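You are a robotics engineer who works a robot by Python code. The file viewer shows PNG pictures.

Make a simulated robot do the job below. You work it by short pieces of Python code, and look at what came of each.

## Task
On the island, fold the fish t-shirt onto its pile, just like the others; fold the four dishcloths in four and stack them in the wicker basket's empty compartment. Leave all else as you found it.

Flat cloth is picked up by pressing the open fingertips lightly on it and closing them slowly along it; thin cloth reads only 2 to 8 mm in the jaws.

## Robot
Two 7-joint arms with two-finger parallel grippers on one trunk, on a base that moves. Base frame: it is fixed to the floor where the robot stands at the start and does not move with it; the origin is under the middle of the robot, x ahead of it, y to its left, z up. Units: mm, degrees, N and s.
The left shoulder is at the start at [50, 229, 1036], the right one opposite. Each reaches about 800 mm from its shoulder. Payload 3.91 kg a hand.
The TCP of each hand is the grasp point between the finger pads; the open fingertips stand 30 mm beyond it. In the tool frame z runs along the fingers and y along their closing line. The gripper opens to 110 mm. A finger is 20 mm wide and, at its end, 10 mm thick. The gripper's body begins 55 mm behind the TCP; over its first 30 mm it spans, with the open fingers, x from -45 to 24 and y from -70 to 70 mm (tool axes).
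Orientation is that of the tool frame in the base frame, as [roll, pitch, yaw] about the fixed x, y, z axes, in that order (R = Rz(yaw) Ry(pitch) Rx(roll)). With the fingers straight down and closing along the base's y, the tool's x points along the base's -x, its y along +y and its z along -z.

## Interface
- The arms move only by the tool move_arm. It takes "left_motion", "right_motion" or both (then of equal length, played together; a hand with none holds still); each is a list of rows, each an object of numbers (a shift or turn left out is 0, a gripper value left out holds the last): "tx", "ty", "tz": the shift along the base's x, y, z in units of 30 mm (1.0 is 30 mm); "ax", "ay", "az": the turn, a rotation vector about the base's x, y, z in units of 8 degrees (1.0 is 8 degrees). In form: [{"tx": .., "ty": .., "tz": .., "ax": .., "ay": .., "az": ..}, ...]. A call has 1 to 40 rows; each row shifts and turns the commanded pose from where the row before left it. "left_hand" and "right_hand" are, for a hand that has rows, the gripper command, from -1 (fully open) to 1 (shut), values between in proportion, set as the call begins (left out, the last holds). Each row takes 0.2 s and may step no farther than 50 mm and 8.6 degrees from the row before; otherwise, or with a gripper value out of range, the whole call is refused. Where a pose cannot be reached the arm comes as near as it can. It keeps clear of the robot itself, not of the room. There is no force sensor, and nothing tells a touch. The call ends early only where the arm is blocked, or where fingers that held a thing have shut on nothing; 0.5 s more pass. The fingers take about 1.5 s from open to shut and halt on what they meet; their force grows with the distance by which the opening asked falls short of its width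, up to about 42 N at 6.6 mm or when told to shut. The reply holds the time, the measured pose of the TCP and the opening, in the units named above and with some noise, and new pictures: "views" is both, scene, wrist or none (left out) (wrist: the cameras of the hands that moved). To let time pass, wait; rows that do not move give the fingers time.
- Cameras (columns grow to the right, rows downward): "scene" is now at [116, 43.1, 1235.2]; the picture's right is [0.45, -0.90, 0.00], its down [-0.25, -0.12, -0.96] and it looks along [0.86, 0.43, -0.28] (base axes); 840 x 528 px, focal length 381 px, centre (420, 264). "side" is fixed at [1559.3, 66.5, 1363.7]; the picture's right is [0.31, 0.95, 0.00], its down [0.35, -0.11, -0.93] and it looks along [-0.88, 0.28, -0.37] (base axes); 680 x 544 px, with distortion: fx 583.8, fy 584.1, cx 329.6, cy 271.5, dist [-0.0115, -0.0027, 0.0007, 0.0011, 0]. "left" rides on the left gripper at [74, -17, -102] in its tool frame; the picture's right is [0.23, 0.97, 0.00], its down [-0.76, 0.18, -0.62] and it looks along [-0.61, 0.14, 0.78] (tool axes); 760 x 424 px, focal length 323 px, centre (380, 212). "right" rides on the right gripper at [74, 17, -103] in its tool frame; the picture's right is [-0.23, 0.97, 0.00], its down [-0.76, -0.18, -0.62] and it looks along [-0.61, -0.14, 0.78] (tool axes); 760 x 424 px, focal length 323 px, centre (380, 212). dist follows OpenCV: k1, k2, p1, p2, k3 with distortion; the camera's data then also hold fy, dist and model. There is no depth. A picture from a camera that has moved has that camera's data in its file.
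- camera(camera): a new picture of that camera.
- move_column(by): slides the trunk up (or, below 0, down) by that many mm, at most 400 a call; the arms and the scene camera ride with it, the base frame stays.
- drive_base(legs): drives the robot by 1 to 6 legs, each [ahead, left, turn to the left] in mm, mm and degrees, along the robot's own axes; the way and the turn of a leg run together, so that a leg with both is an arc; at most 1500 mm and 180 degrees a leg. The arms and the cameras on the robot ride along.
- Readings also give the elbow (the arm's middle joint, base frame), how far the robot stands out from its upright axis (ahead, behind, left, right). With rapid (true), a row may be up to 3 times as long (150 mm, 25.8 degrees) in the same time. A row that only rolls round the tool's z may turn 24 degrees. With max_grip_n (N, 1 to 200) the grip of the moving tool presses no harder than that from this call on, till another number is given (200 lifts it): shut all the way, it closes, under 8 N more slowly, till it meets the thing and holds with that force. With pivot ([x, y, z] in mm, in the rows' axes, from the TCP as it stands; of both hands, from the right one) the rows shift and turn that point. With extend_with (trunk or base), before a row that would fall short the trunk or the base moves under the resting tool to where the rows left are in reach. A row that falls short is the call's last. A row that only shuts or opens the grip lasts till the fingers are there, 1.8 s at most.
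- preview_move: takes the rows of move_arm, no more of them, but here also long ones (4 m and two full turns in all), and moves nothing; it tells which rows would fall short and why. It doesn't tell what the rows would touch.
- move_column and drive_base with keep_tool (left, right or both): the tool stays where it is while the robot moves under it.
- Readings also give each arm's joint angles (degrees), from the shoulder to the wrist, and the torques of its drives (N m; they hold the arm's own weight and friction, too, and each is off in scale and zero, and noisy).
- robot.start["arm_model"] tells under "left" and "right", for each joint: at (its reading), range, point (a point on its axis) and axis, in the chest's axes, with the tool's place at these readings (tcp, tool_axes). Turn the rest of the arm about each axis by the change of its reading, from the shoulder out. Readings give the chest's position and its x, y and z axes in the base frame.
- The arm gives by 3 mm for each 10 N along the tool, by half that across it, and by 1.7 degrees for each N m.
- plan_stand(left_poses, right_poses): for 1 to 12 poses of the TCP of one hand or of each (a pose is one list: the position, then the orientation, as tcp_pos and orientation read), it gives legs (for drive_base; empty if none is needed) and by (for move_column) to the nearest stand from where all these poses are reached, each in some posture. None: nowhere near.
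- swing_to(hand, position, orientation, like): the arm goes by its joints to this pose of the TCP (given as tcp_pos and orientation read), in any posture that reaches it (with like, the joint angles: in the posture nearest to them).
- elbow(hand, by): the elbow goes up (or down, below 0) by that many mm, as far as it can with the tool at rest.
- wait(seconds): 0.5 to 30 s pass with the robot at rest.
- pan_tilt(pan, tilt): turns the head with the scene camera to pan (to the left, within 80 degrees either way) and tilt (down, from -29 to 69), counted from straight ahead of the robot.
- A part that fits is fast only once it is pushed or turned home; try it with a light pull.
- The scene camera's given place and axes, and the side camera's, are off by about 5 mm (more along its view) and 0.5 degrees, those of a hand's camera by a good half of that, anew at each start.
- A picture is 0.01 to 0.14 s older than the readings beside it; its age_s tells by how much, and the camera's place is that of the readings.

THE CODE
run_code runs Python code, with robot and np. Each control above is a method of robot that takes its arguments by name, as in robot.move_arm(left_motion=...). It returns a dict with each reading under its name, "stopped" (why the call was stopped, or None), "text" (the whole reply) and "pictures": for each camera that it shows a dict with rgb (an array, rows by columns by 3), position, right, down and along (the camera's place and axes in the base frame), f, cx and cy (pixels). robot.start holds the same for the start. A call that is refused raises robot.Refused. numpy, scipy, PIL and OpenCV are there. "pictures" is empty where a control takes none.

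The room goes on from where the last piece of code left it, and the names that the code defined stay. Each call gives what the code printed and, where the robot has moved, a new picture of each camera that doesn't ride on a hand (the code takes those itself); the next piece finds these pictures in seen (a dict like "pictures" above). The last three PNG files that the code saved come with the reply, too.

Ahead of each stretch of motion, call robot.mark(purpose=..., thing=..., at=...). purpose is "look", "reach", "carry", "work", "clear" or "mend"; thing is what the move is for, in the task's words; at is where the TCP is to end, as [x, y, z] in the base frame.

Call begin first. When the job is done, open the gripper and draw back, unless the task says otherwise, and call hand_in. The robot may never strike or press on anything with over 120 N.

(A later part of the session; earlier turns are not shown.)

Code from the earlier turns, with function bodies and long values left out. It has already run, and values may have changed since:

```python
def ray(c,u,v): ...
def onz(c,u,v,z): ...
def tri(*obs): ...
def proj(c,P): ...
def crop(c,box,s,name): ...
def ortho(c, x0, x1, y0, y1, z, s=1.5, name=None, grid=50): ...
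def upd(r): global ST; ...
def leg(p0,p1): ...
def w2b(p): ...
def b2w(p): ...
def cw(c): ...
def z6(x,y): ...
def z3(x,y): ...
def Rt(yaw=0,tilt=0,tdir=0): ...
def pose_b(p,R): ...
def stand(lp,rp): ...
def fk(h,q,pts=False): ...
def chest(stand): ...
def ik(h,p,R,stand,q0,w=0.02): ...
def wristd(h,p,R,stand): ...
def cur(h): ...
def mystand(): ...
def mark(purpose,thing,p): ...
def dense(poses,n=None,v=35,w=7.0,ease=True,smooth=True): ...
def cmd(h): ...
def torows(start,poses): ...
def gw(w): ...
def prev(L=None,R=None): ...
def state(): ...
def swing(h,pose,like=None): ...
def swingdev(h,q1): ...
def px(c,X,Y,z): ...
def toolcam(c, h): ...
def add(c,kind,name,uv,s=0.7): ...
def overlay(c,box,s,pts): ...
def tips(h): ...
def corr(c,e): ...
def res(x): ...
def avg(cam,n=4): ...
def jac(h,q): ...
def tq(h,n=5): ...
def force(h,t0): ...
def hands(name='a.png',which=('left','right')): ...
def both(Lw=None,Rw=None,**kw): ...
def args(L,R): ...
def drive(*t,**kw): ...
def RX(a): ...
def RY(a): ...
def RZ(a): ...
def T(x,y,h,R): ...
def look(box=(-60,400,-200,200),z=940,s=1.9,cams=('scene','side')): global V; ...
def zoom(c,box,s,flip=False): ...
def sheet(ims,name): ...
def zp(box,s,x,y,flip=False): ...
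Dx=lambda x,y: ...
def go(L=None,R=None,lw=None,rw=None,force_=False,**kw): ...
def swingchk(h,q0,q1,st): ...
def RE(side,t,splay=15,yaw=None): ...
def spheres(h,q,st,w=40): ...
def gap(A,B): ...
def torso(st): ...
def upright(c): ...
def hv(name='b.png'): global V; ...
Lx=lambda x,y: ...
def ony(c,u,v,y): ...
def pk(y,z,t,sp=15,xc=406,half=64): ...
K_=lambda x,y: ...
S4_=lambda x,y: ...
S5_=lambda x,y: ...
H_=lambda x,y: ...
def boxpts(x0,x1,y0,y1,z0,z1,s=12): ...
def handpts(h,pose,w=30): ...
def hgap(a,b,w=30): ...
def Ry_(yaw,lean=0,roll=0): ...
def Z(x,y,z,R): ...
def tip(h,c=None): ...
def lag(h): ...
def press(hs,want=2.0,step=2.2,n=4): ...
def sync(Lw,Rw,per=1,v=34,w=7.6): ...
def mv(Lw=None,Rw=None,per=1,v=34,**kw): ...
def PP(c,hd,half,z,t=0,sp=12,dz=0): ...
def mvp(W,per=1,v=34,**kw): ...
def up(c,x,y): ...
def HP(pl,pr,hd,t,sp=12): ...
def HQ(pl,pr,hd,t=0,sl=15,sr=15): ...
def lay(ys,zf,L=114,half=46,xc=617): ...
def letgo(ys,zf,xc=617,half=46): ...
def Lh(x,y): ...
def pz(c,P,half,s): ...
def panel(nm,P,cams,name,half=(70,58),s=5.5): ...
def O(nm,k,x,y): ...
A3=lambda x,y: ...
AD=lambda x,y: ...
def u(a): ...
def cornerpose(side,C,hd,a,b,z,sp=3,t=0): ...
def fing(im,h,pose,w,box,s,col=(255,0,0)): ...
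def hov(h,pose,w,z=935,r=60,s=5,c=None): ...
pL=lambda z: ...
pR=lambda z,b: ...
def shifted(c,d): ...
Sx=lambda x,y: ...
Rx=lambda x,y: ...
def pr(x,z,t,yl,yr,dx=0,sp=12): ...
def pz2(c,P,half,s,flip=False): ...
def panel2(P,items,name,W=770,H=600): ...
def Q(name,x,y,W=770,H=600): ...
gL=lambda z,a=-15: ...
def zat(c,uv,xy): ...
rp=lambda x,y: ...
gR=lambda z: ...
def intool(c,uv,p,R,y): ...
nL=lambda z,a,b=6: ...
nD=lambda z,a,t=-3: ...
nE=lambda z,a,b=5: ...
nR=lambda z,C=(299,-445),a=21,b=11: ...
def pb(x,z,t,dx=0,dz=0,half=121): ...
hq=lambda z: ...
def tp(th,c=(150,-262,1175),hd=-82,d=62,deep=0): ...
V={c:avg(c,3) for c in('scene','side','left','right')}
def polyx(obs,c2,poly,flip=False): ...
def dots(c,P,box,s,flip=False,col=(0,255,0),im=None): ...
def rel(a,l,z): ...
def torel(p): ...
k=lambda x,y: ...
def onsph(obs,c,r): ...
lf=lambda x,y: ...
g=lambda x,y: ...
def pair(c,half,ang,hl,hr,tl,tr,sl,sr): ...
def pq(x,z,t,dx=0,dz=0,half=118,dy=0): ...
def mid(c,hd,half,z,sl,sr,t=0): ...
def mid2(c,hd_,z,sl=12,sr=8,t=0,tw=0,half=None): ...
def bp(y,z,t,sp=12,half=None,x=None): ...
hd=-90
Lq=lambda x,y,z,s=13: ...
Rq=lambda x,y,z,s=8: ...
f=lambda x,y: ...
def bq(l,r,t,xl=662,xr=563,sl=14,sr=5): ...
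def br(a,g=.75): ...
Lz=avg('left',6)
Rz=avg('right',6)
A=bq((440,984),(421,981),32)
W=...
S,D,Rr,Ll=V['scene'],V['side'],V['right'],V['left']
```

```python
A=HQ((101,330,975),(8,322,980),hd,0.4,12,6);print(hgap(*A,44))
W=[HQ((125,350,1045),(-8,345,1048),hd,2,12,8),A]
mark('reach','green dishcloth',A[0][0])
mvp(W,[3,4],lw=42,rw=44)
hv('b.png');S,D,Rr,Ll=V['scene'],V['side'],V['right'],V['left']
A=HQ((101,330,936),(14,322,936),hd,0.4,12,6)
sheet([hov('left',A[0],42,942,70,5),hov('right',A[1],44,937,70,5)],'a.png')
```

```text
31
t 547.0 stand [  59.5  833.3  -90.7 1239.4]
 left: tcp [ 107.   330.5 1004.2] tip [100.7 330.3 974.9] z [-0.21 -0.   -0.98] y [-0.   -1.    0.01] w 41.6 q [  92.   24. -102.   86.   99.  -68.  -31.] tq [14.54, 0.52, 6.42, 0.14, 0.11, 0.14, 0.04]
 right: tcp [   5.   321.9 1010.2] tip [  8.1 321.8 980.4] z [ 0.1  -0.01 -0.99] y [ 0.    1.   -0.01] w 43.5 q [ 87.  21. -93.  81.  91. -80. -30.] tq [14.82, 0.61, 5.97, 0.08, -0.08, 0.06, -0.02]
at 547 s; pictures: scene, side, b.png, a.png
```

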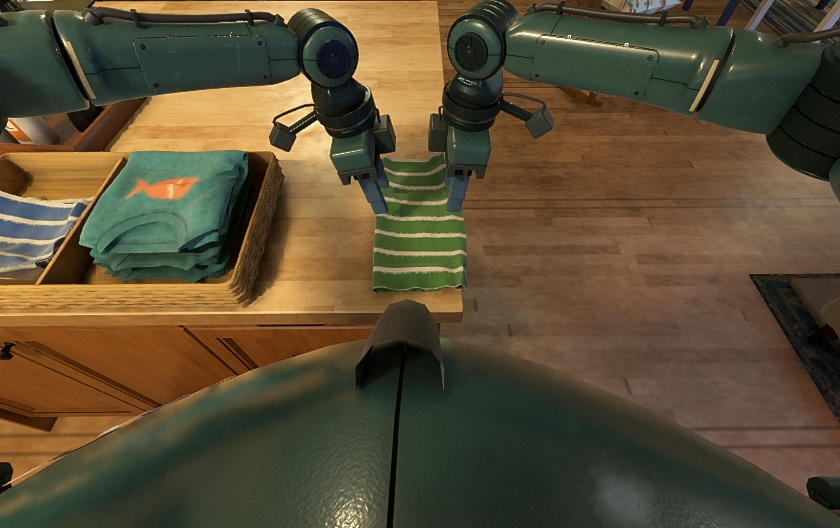

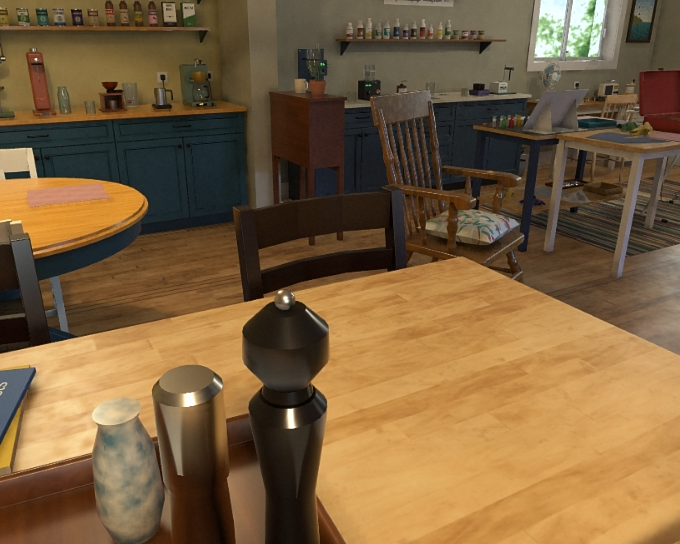

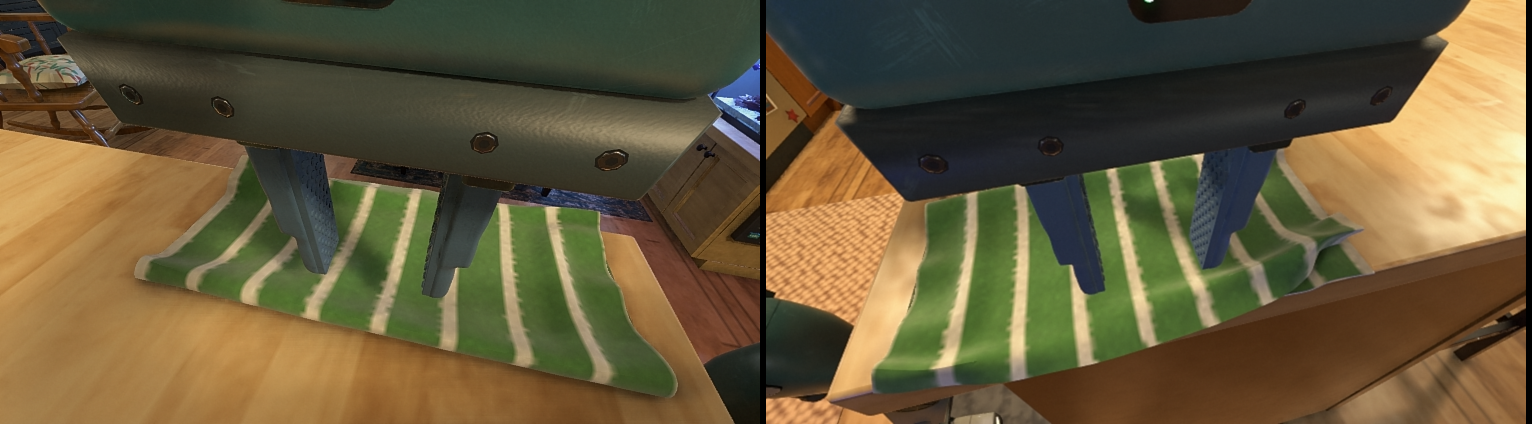

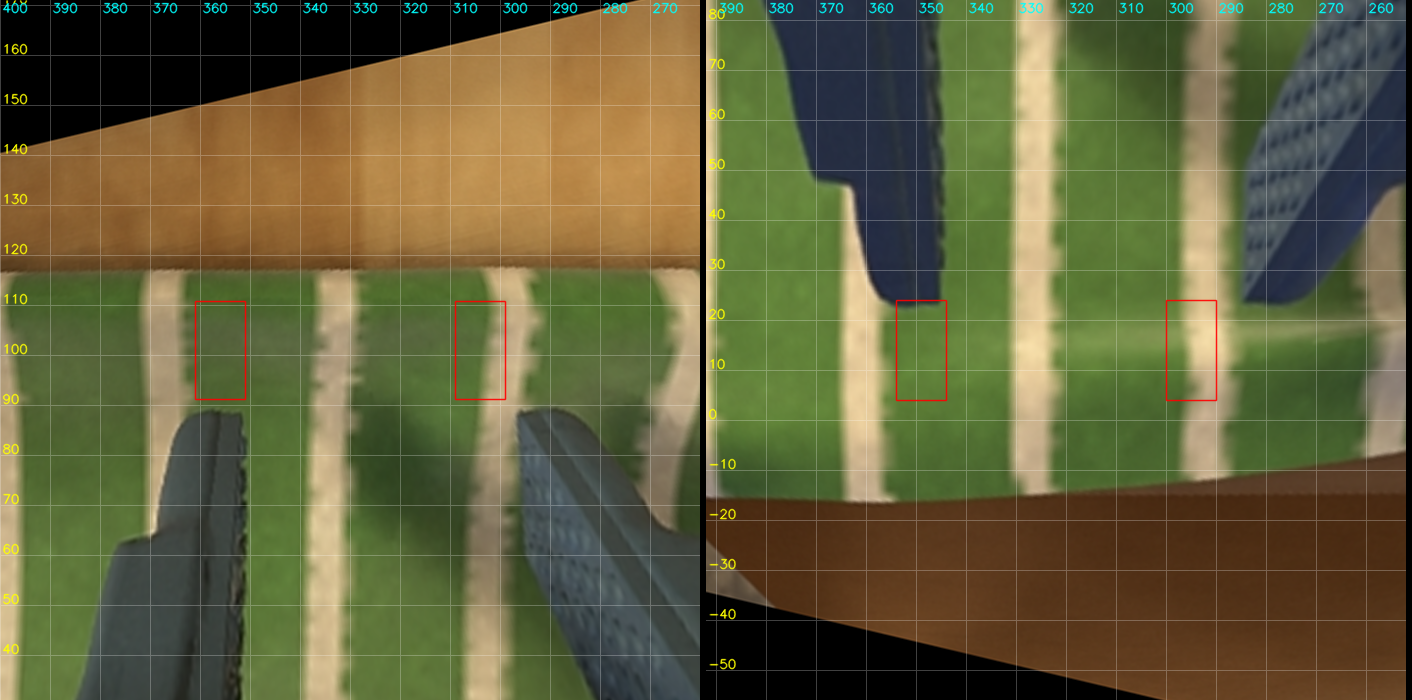

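```python
La=Lq(100,329.5,935.5,10)
mark('reach','green dishcloth',La[0])
mv([Lq(100,329.5,952,10),La],None,[2,2],quiet=True)
press(['left'],2.6,1.8)
hv('b.png');Ll=V['left'];a=zoom(Ll,(280,200,480,340),4,True)
mark('work','green dishcloth',La[0])
go([cmd('left')],None,lw=0)
hv('b.png');S,D,Rr,Ll=V['scene'],V['side'],V['right'],V['left']
sheet([a,zoom(Ll,(280,200,480,340),4,True)],'a.png');sheet([zoom(S,(350,140,490,300),6)],'c.png')
```

```text
press {'left': (4.1, np.float64(935.9))}
   left off by [0.2 1.  3.9]
t 551.6 stand [  59.4  834.   -90.8 1238.2]
 left: tcp [105.4 330.7 965.3] tip [100.1 330.5 935.8] z [-0.18 -0.01 -0.98] y [-0.   -1.    0.01] w 2.1 q [  90.   22. -105.   83.   96.  -66.  -30.] tq [11.29, 0.7, 4.23, -0.48, -0.26, 0.13, 0.01]
 right: tcp [   5.   322.9 1010.4] tip [  8.  322.7 980.6] z [ 0.1  -0.01 -0.99] y [ 0.    1.   -0.01] w 43.5 q [ 87.  21. -93.  81.  91. -80. -30.] tq [14.76, 0.15, 6.24, -0.19, -0.06, 0.01, -0.02]
at 552 s; pictures: scene, side, b.png, a.png, c.png
```

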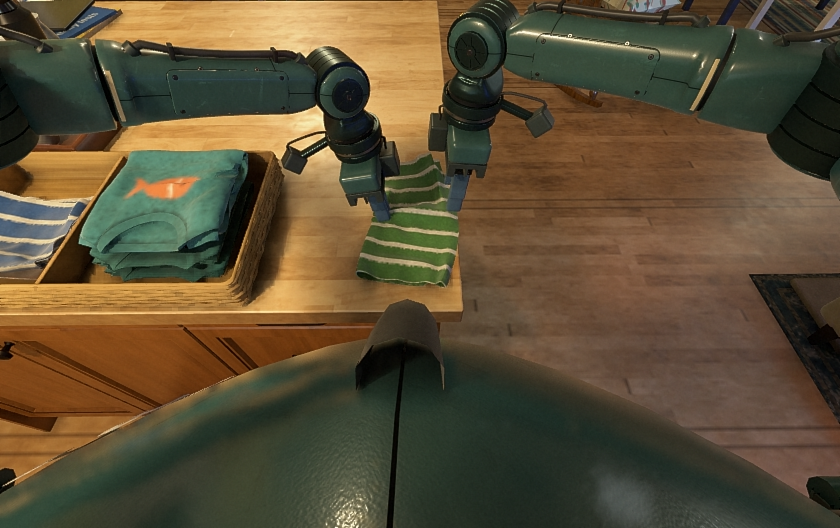

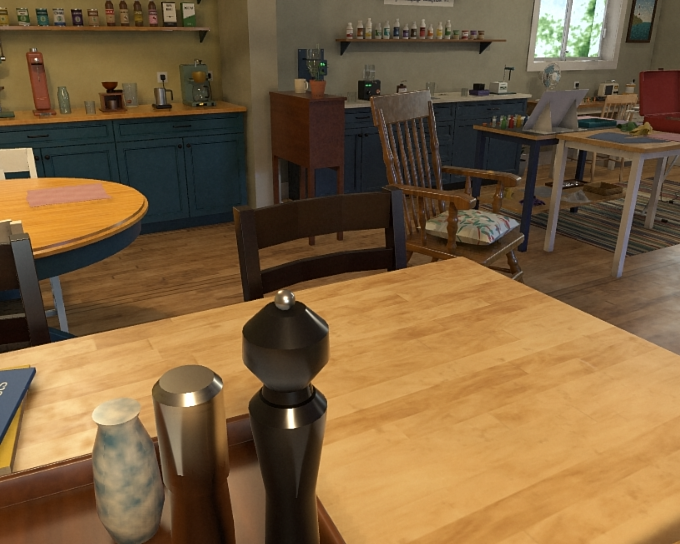

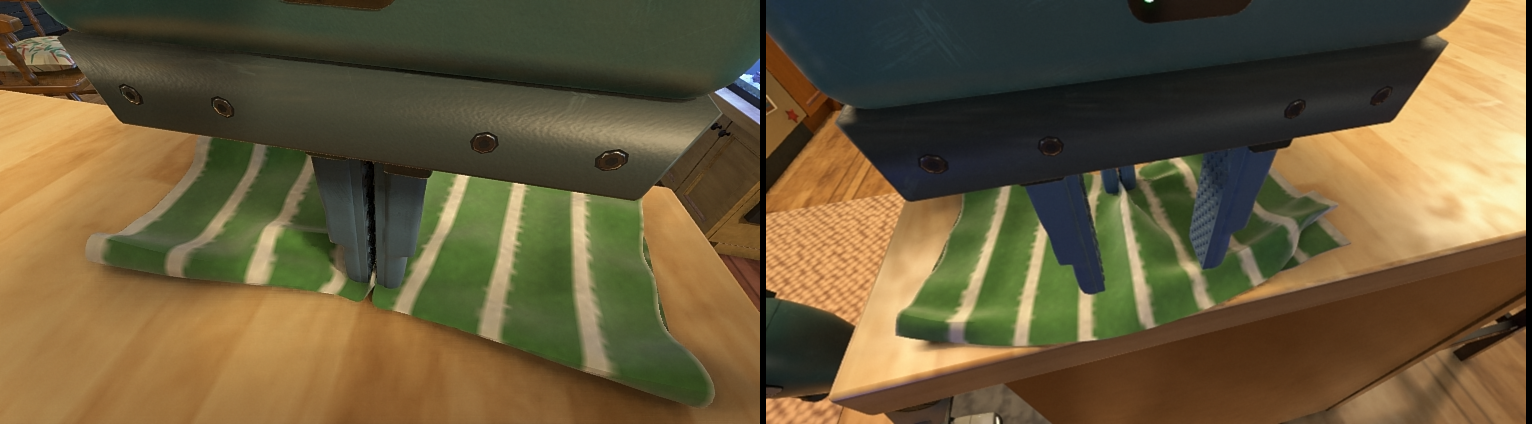

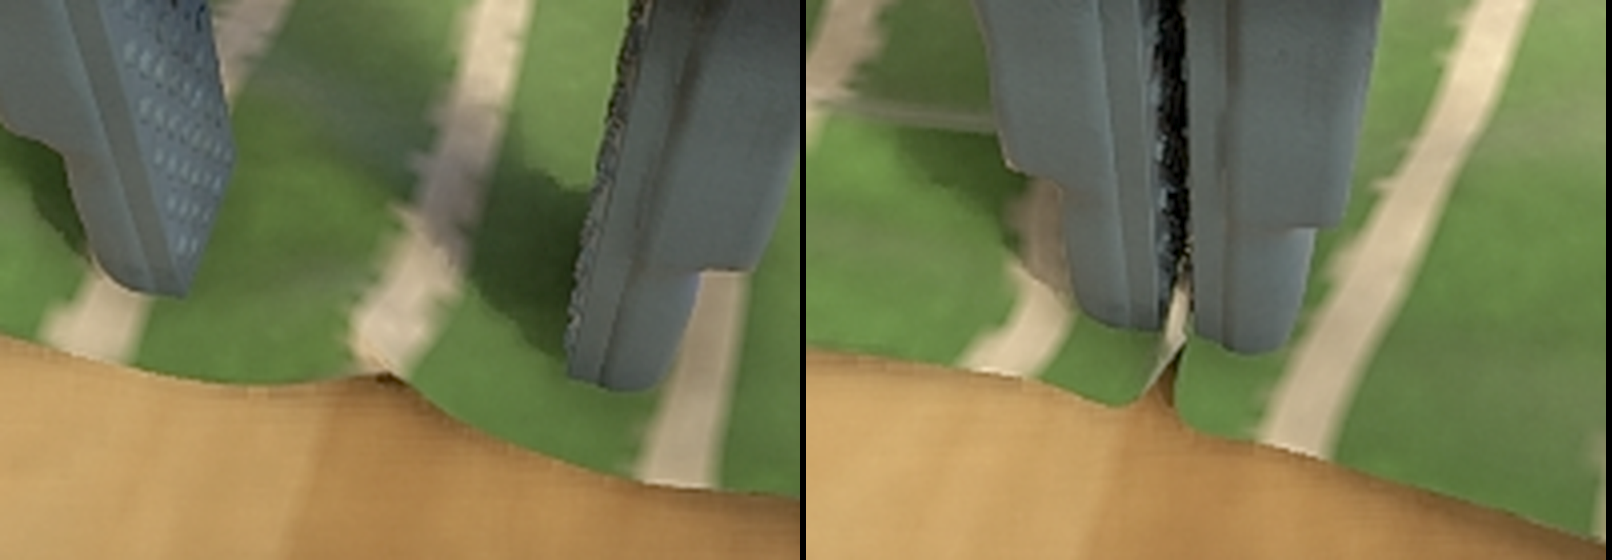

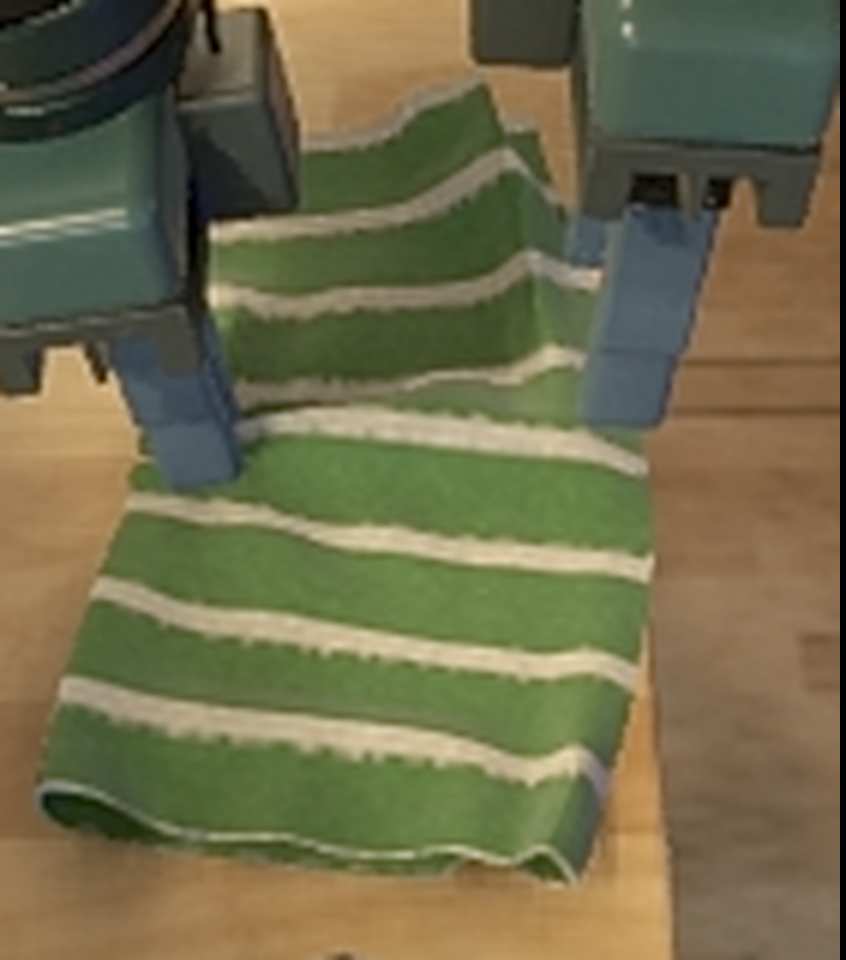

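```python
Lz=avg('left',6)
a=ortho(Lz,70,150,250,410,937,7,None,10)
sheet([a],'a.png');sheet([br(zoom(Lz,(340,245,410,320),12,True)),br(zoom(avg('right',6),(320,160,400,240),11,True))],'c.png');print(tip('left'))
```

```text
[100.12169361 330.5112778  935.76530946]
at 552 s; pictures: a.png, c.png
```

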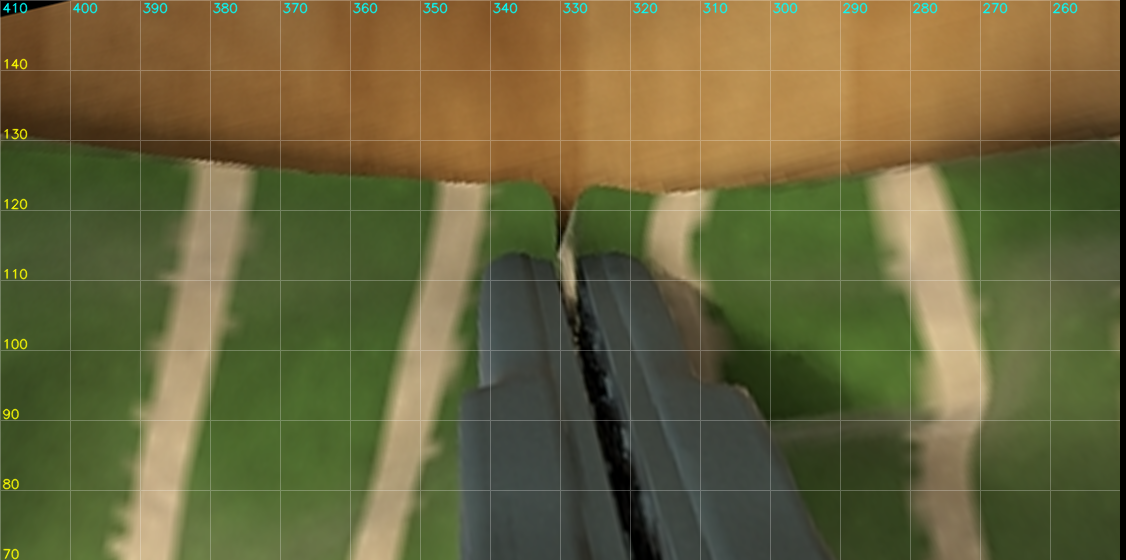

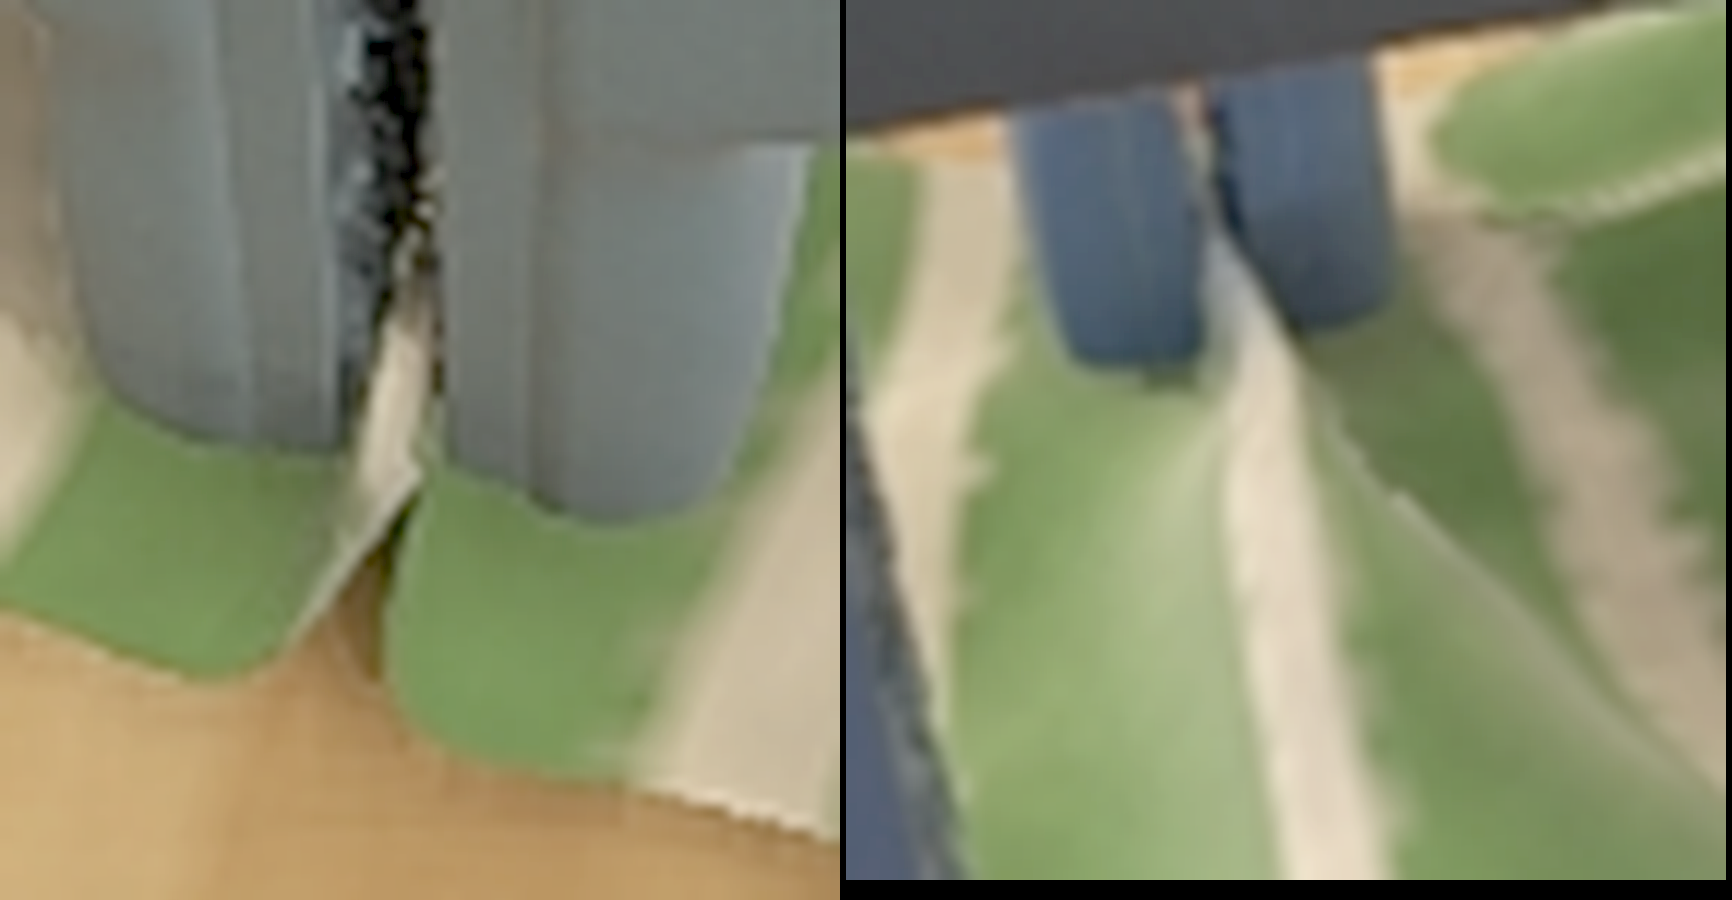

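```python
La=Lq(104,329.5,998,18)
mark('work','green dishcloth',La[0])
mv([La],[Rq(14,322,972,3)],[5])
hv('b.png');S,D,Rr,Ll=V['scene'],V['side'],V['right'],V['left']
sheet([zoom(Rr,(230,180,590,380),4.2,True)],'a.png');sheet([zoom(S,(340,140,490,300),5),hov('right',Rq(24,322,936,3),44,938,65,6)],'c.png')
```

```text
t 553.6 stand [  59.5  833.3  -90.7 1236.5]
 left: tcp [ 113.7  330.5 1027. ] tip [104.5 330.3 998.5] z [-0.31 -0.   -0.95] y [-0. -1.  0.] w 2.1 q [  94.   29. -100.   88.  103.  -66.  -33.] tq [13.19, -0.22, 6.55, -0.36, 0.15, 0.24, 0.04]
 right: tcp [  12.5  322.2 1002.2] tip [ 14.1 322.1 972.2] z [ 0.05 -0.   -1.  ] y [ 0.  1. -0.] w 43.5 q [ 88.  18. -94.  79.  90. -82. -29.] tq [14.9, 0.79, 6.19, 0.02, -0.06, -0.1, -0.01]
at 554 s; pictures: scene, side, b.png, a.png, c.png
```

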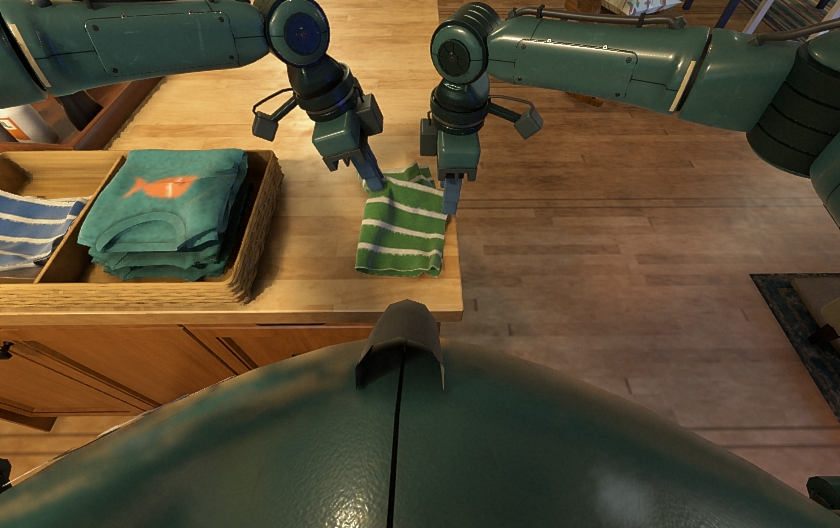

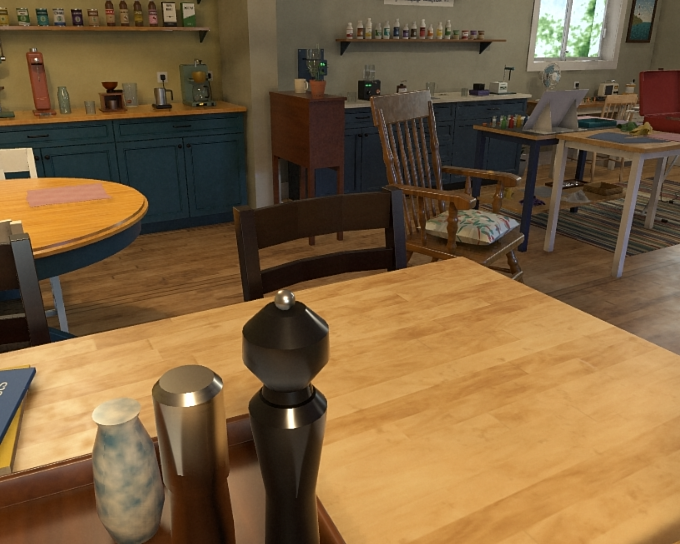

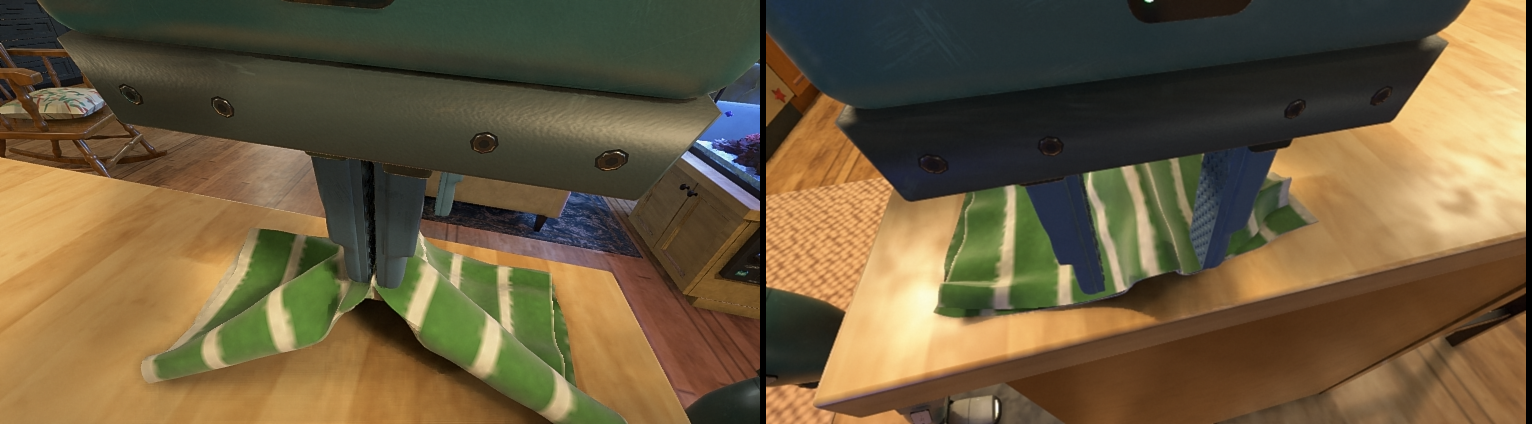

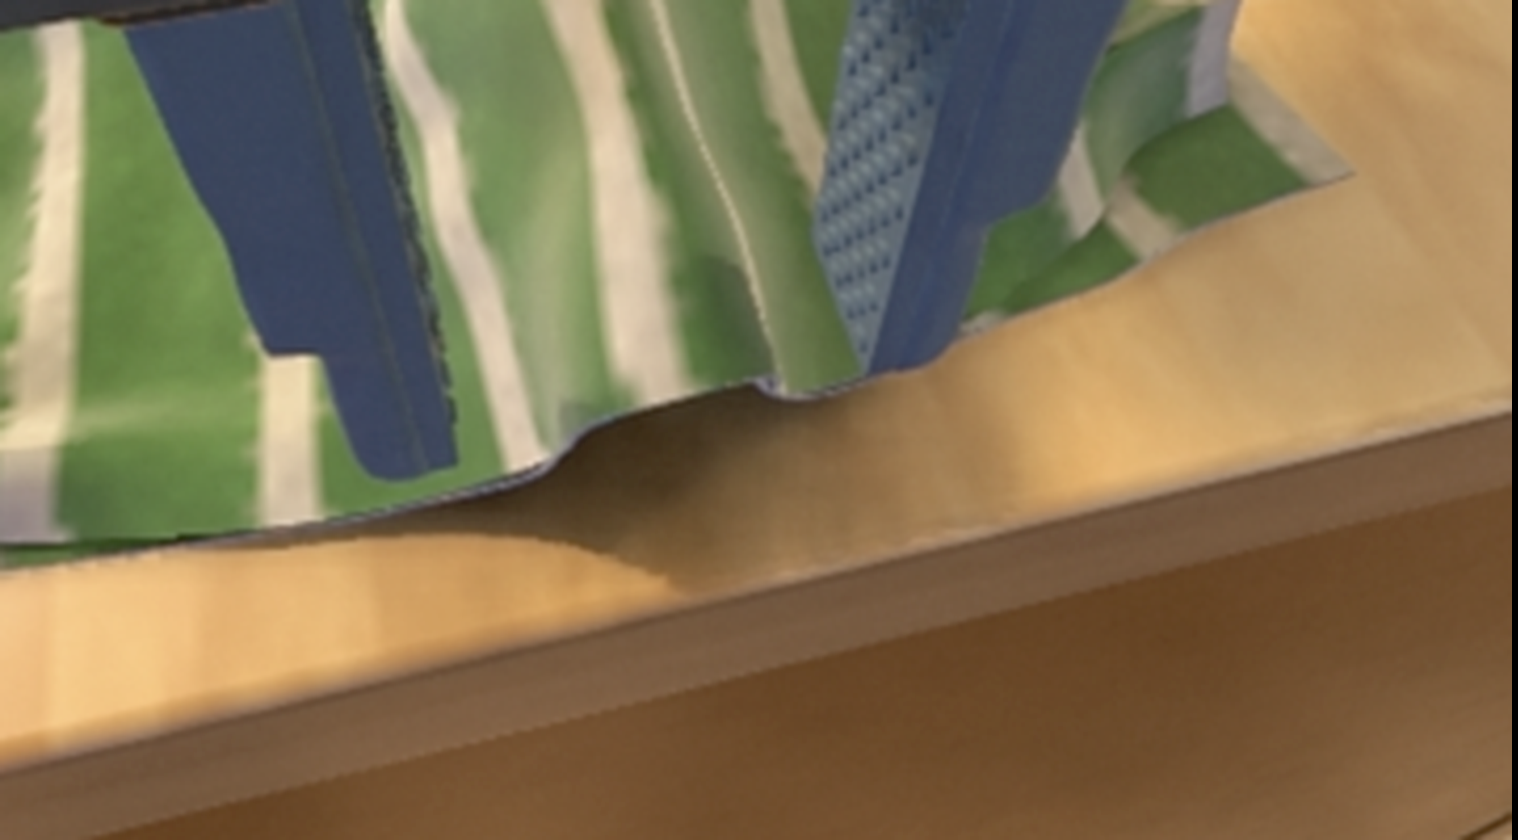

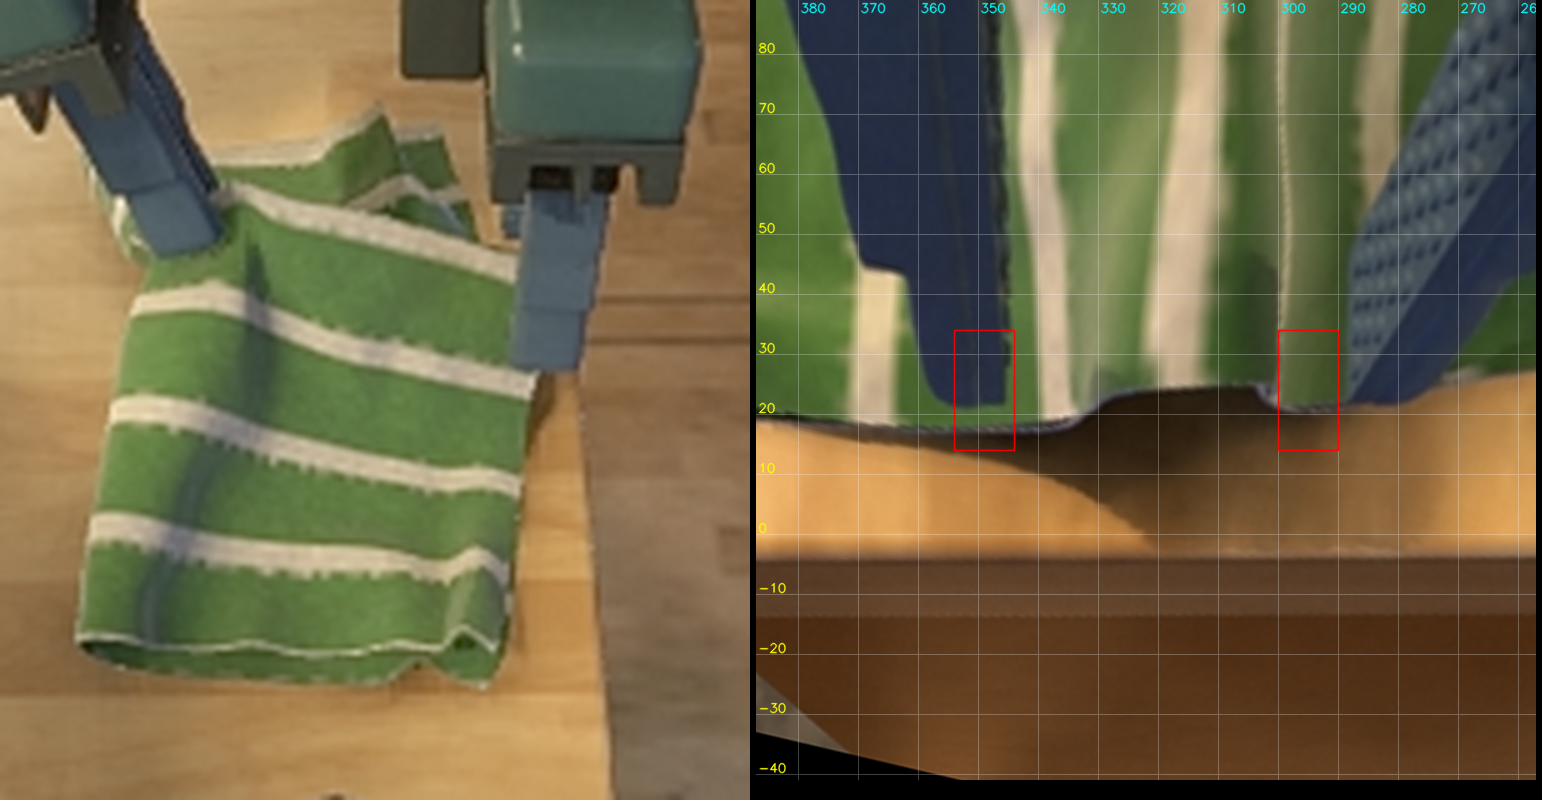

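```python
La=Lq(104.5,329.5,997,23);Ra=Rq(28,317,947,2);print(hgap(La,Ra,40))
mark('reach','green dishcloth',Ra[0])
mv([Lq(104.5,329.5,998,22),La],[Rq(24,317,968,2),Ra],[2,2],rw=38)
hv('b.png');S,D,Rr,Ll=V['scene'],V['side'],V['right'],V['left']
sheet([br(zoom(avg('right',5),(290,190,500,330),7,True))],'a.png')
```

```text
29
t 554.9 stand [  59.6  833.3  -90.7 1236.5]
 left: tcp [ 116.7  330.  1025.2] tip [105.  329.8 997.6] z [-0.39 -0.01 -0.92] y [-0.   -1.    0.01] w 2.1 q [ 91.  32. -98.  89. 104. -63. -36.] tq [13.32, -0.03, 6.91, 0.34, 0.28, 0.34, 0.02]
 right: tcp [ 26.9 317.5 977.6] tip [ 28.  317.4 947.6] z [ 0.04 -0.   -1.  ] y [ 0.  1. -0.] w 37.6 q [ 85.  14. -95.  75.  88. -80. -30.] tq [14.65, -0.08, 5.7, 0.4, -0.18, 0.04, 0.0]
at 555 s; pictures: scene, side, b.png, a.png
```

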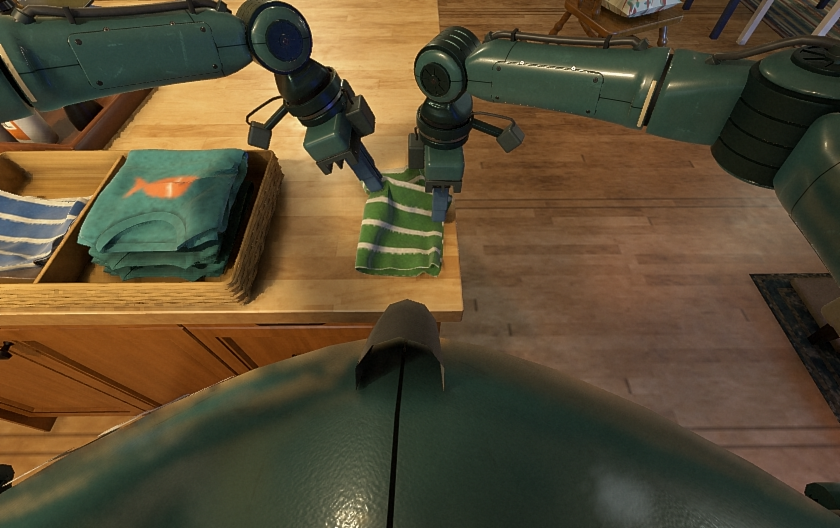

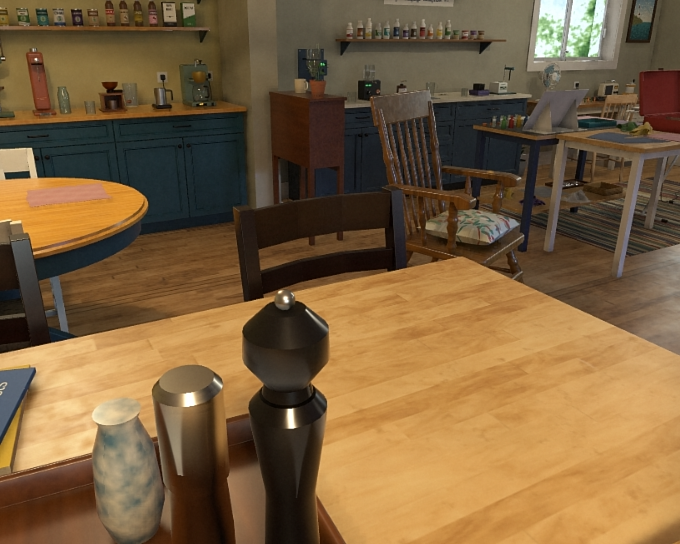

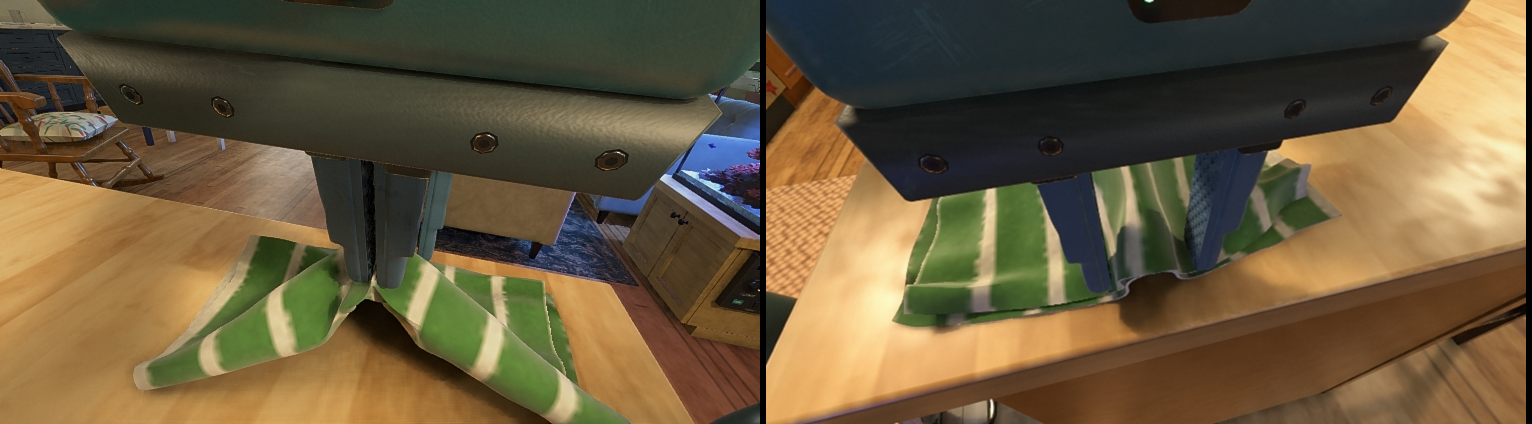

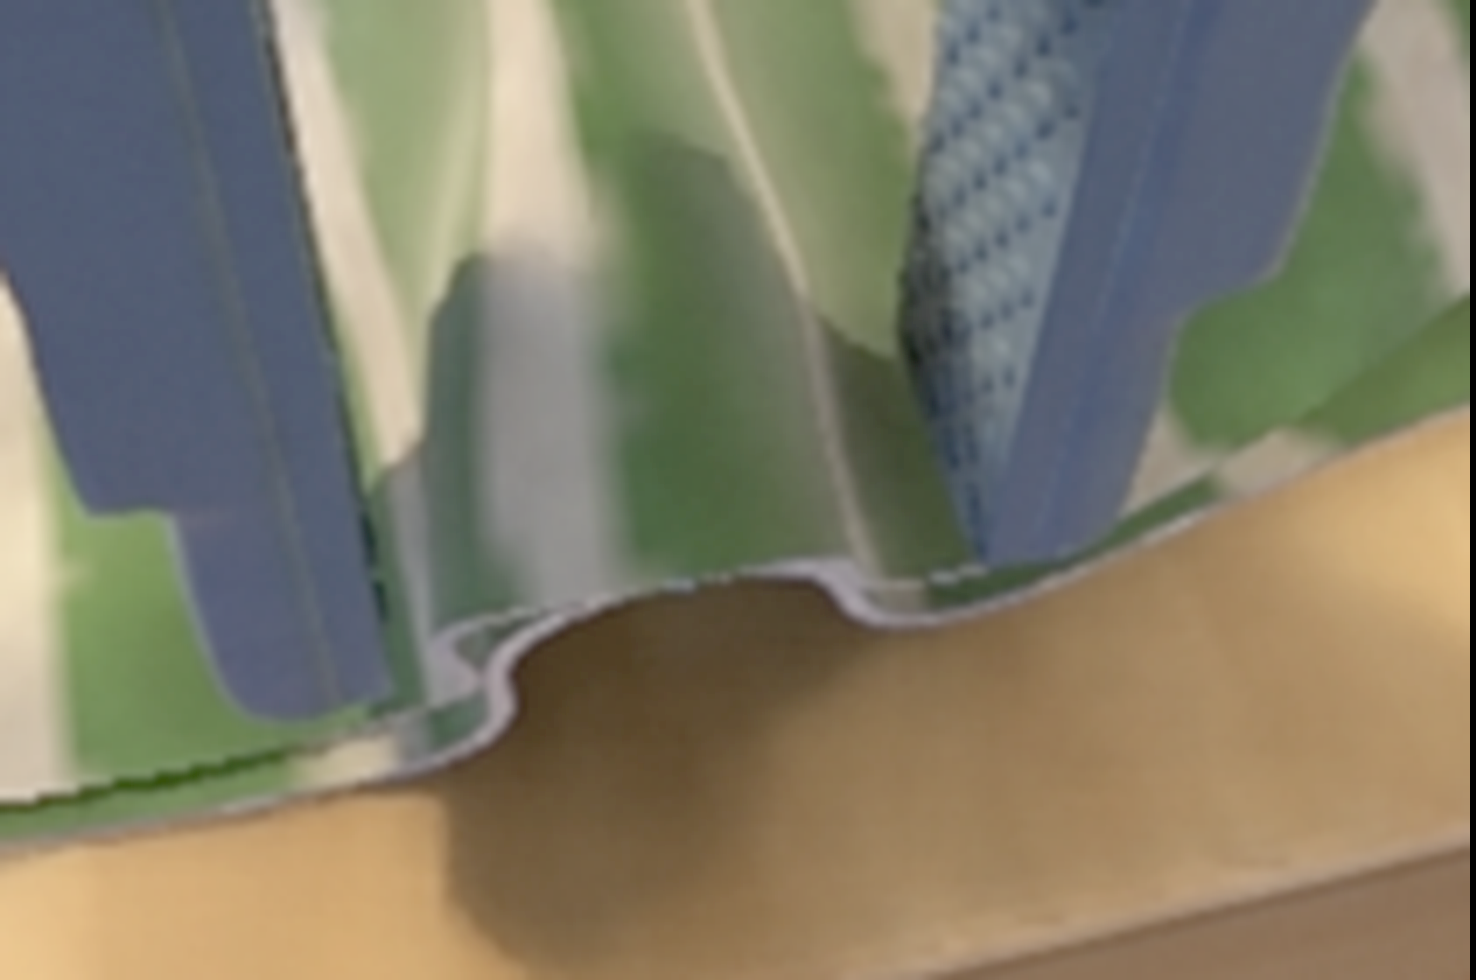

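```python
Ra=Rq(28,317.5,943,2)
mark('work','green dishcloth',Ra[0])
go(None,[Ra],quiet=True);go(None,[Ra],rw=0)
hv('b.png');S,D,Rr,Ll=V['scene'],V['side'],V['right'],V['left']
sheet([br(zoom(avg('right',5),(290,190,500,330),7,True))],'a.png');sheet([zoom(S,(340,140,490,300),5)],'c.png')
```

```text
t 557.7 stand [  59.5  833.3  -90.7 1236.5]
 left: tcp [ 116.6  330.1 1025.2] tip [104.8 330.  997.6] z [-0.39 -0.   -0.92] y [-0.   -1.    0.01] w 2.1 q [ 91.  32. -98.  89. 104. -63. -36.] tq [13.63, 0.09, 6.61, 0.09, 0.21, 0.27, 0.03]
 right: tcp [ 27.3 319.  973.7] tip [ 28.3 318.7 943.7] z [ 0.03 -0.01 -1.  ] y [ 0.    1.   -0.01] w 4.2 q [ 85.  14. -96.  75.  87. -80. -29.] tq [14.84, -0.18, 5.85, 0.16, -0.13, -0.05, -0.05]
at 558 s; pictures: scene, side, b.png, a.png, c.png
```

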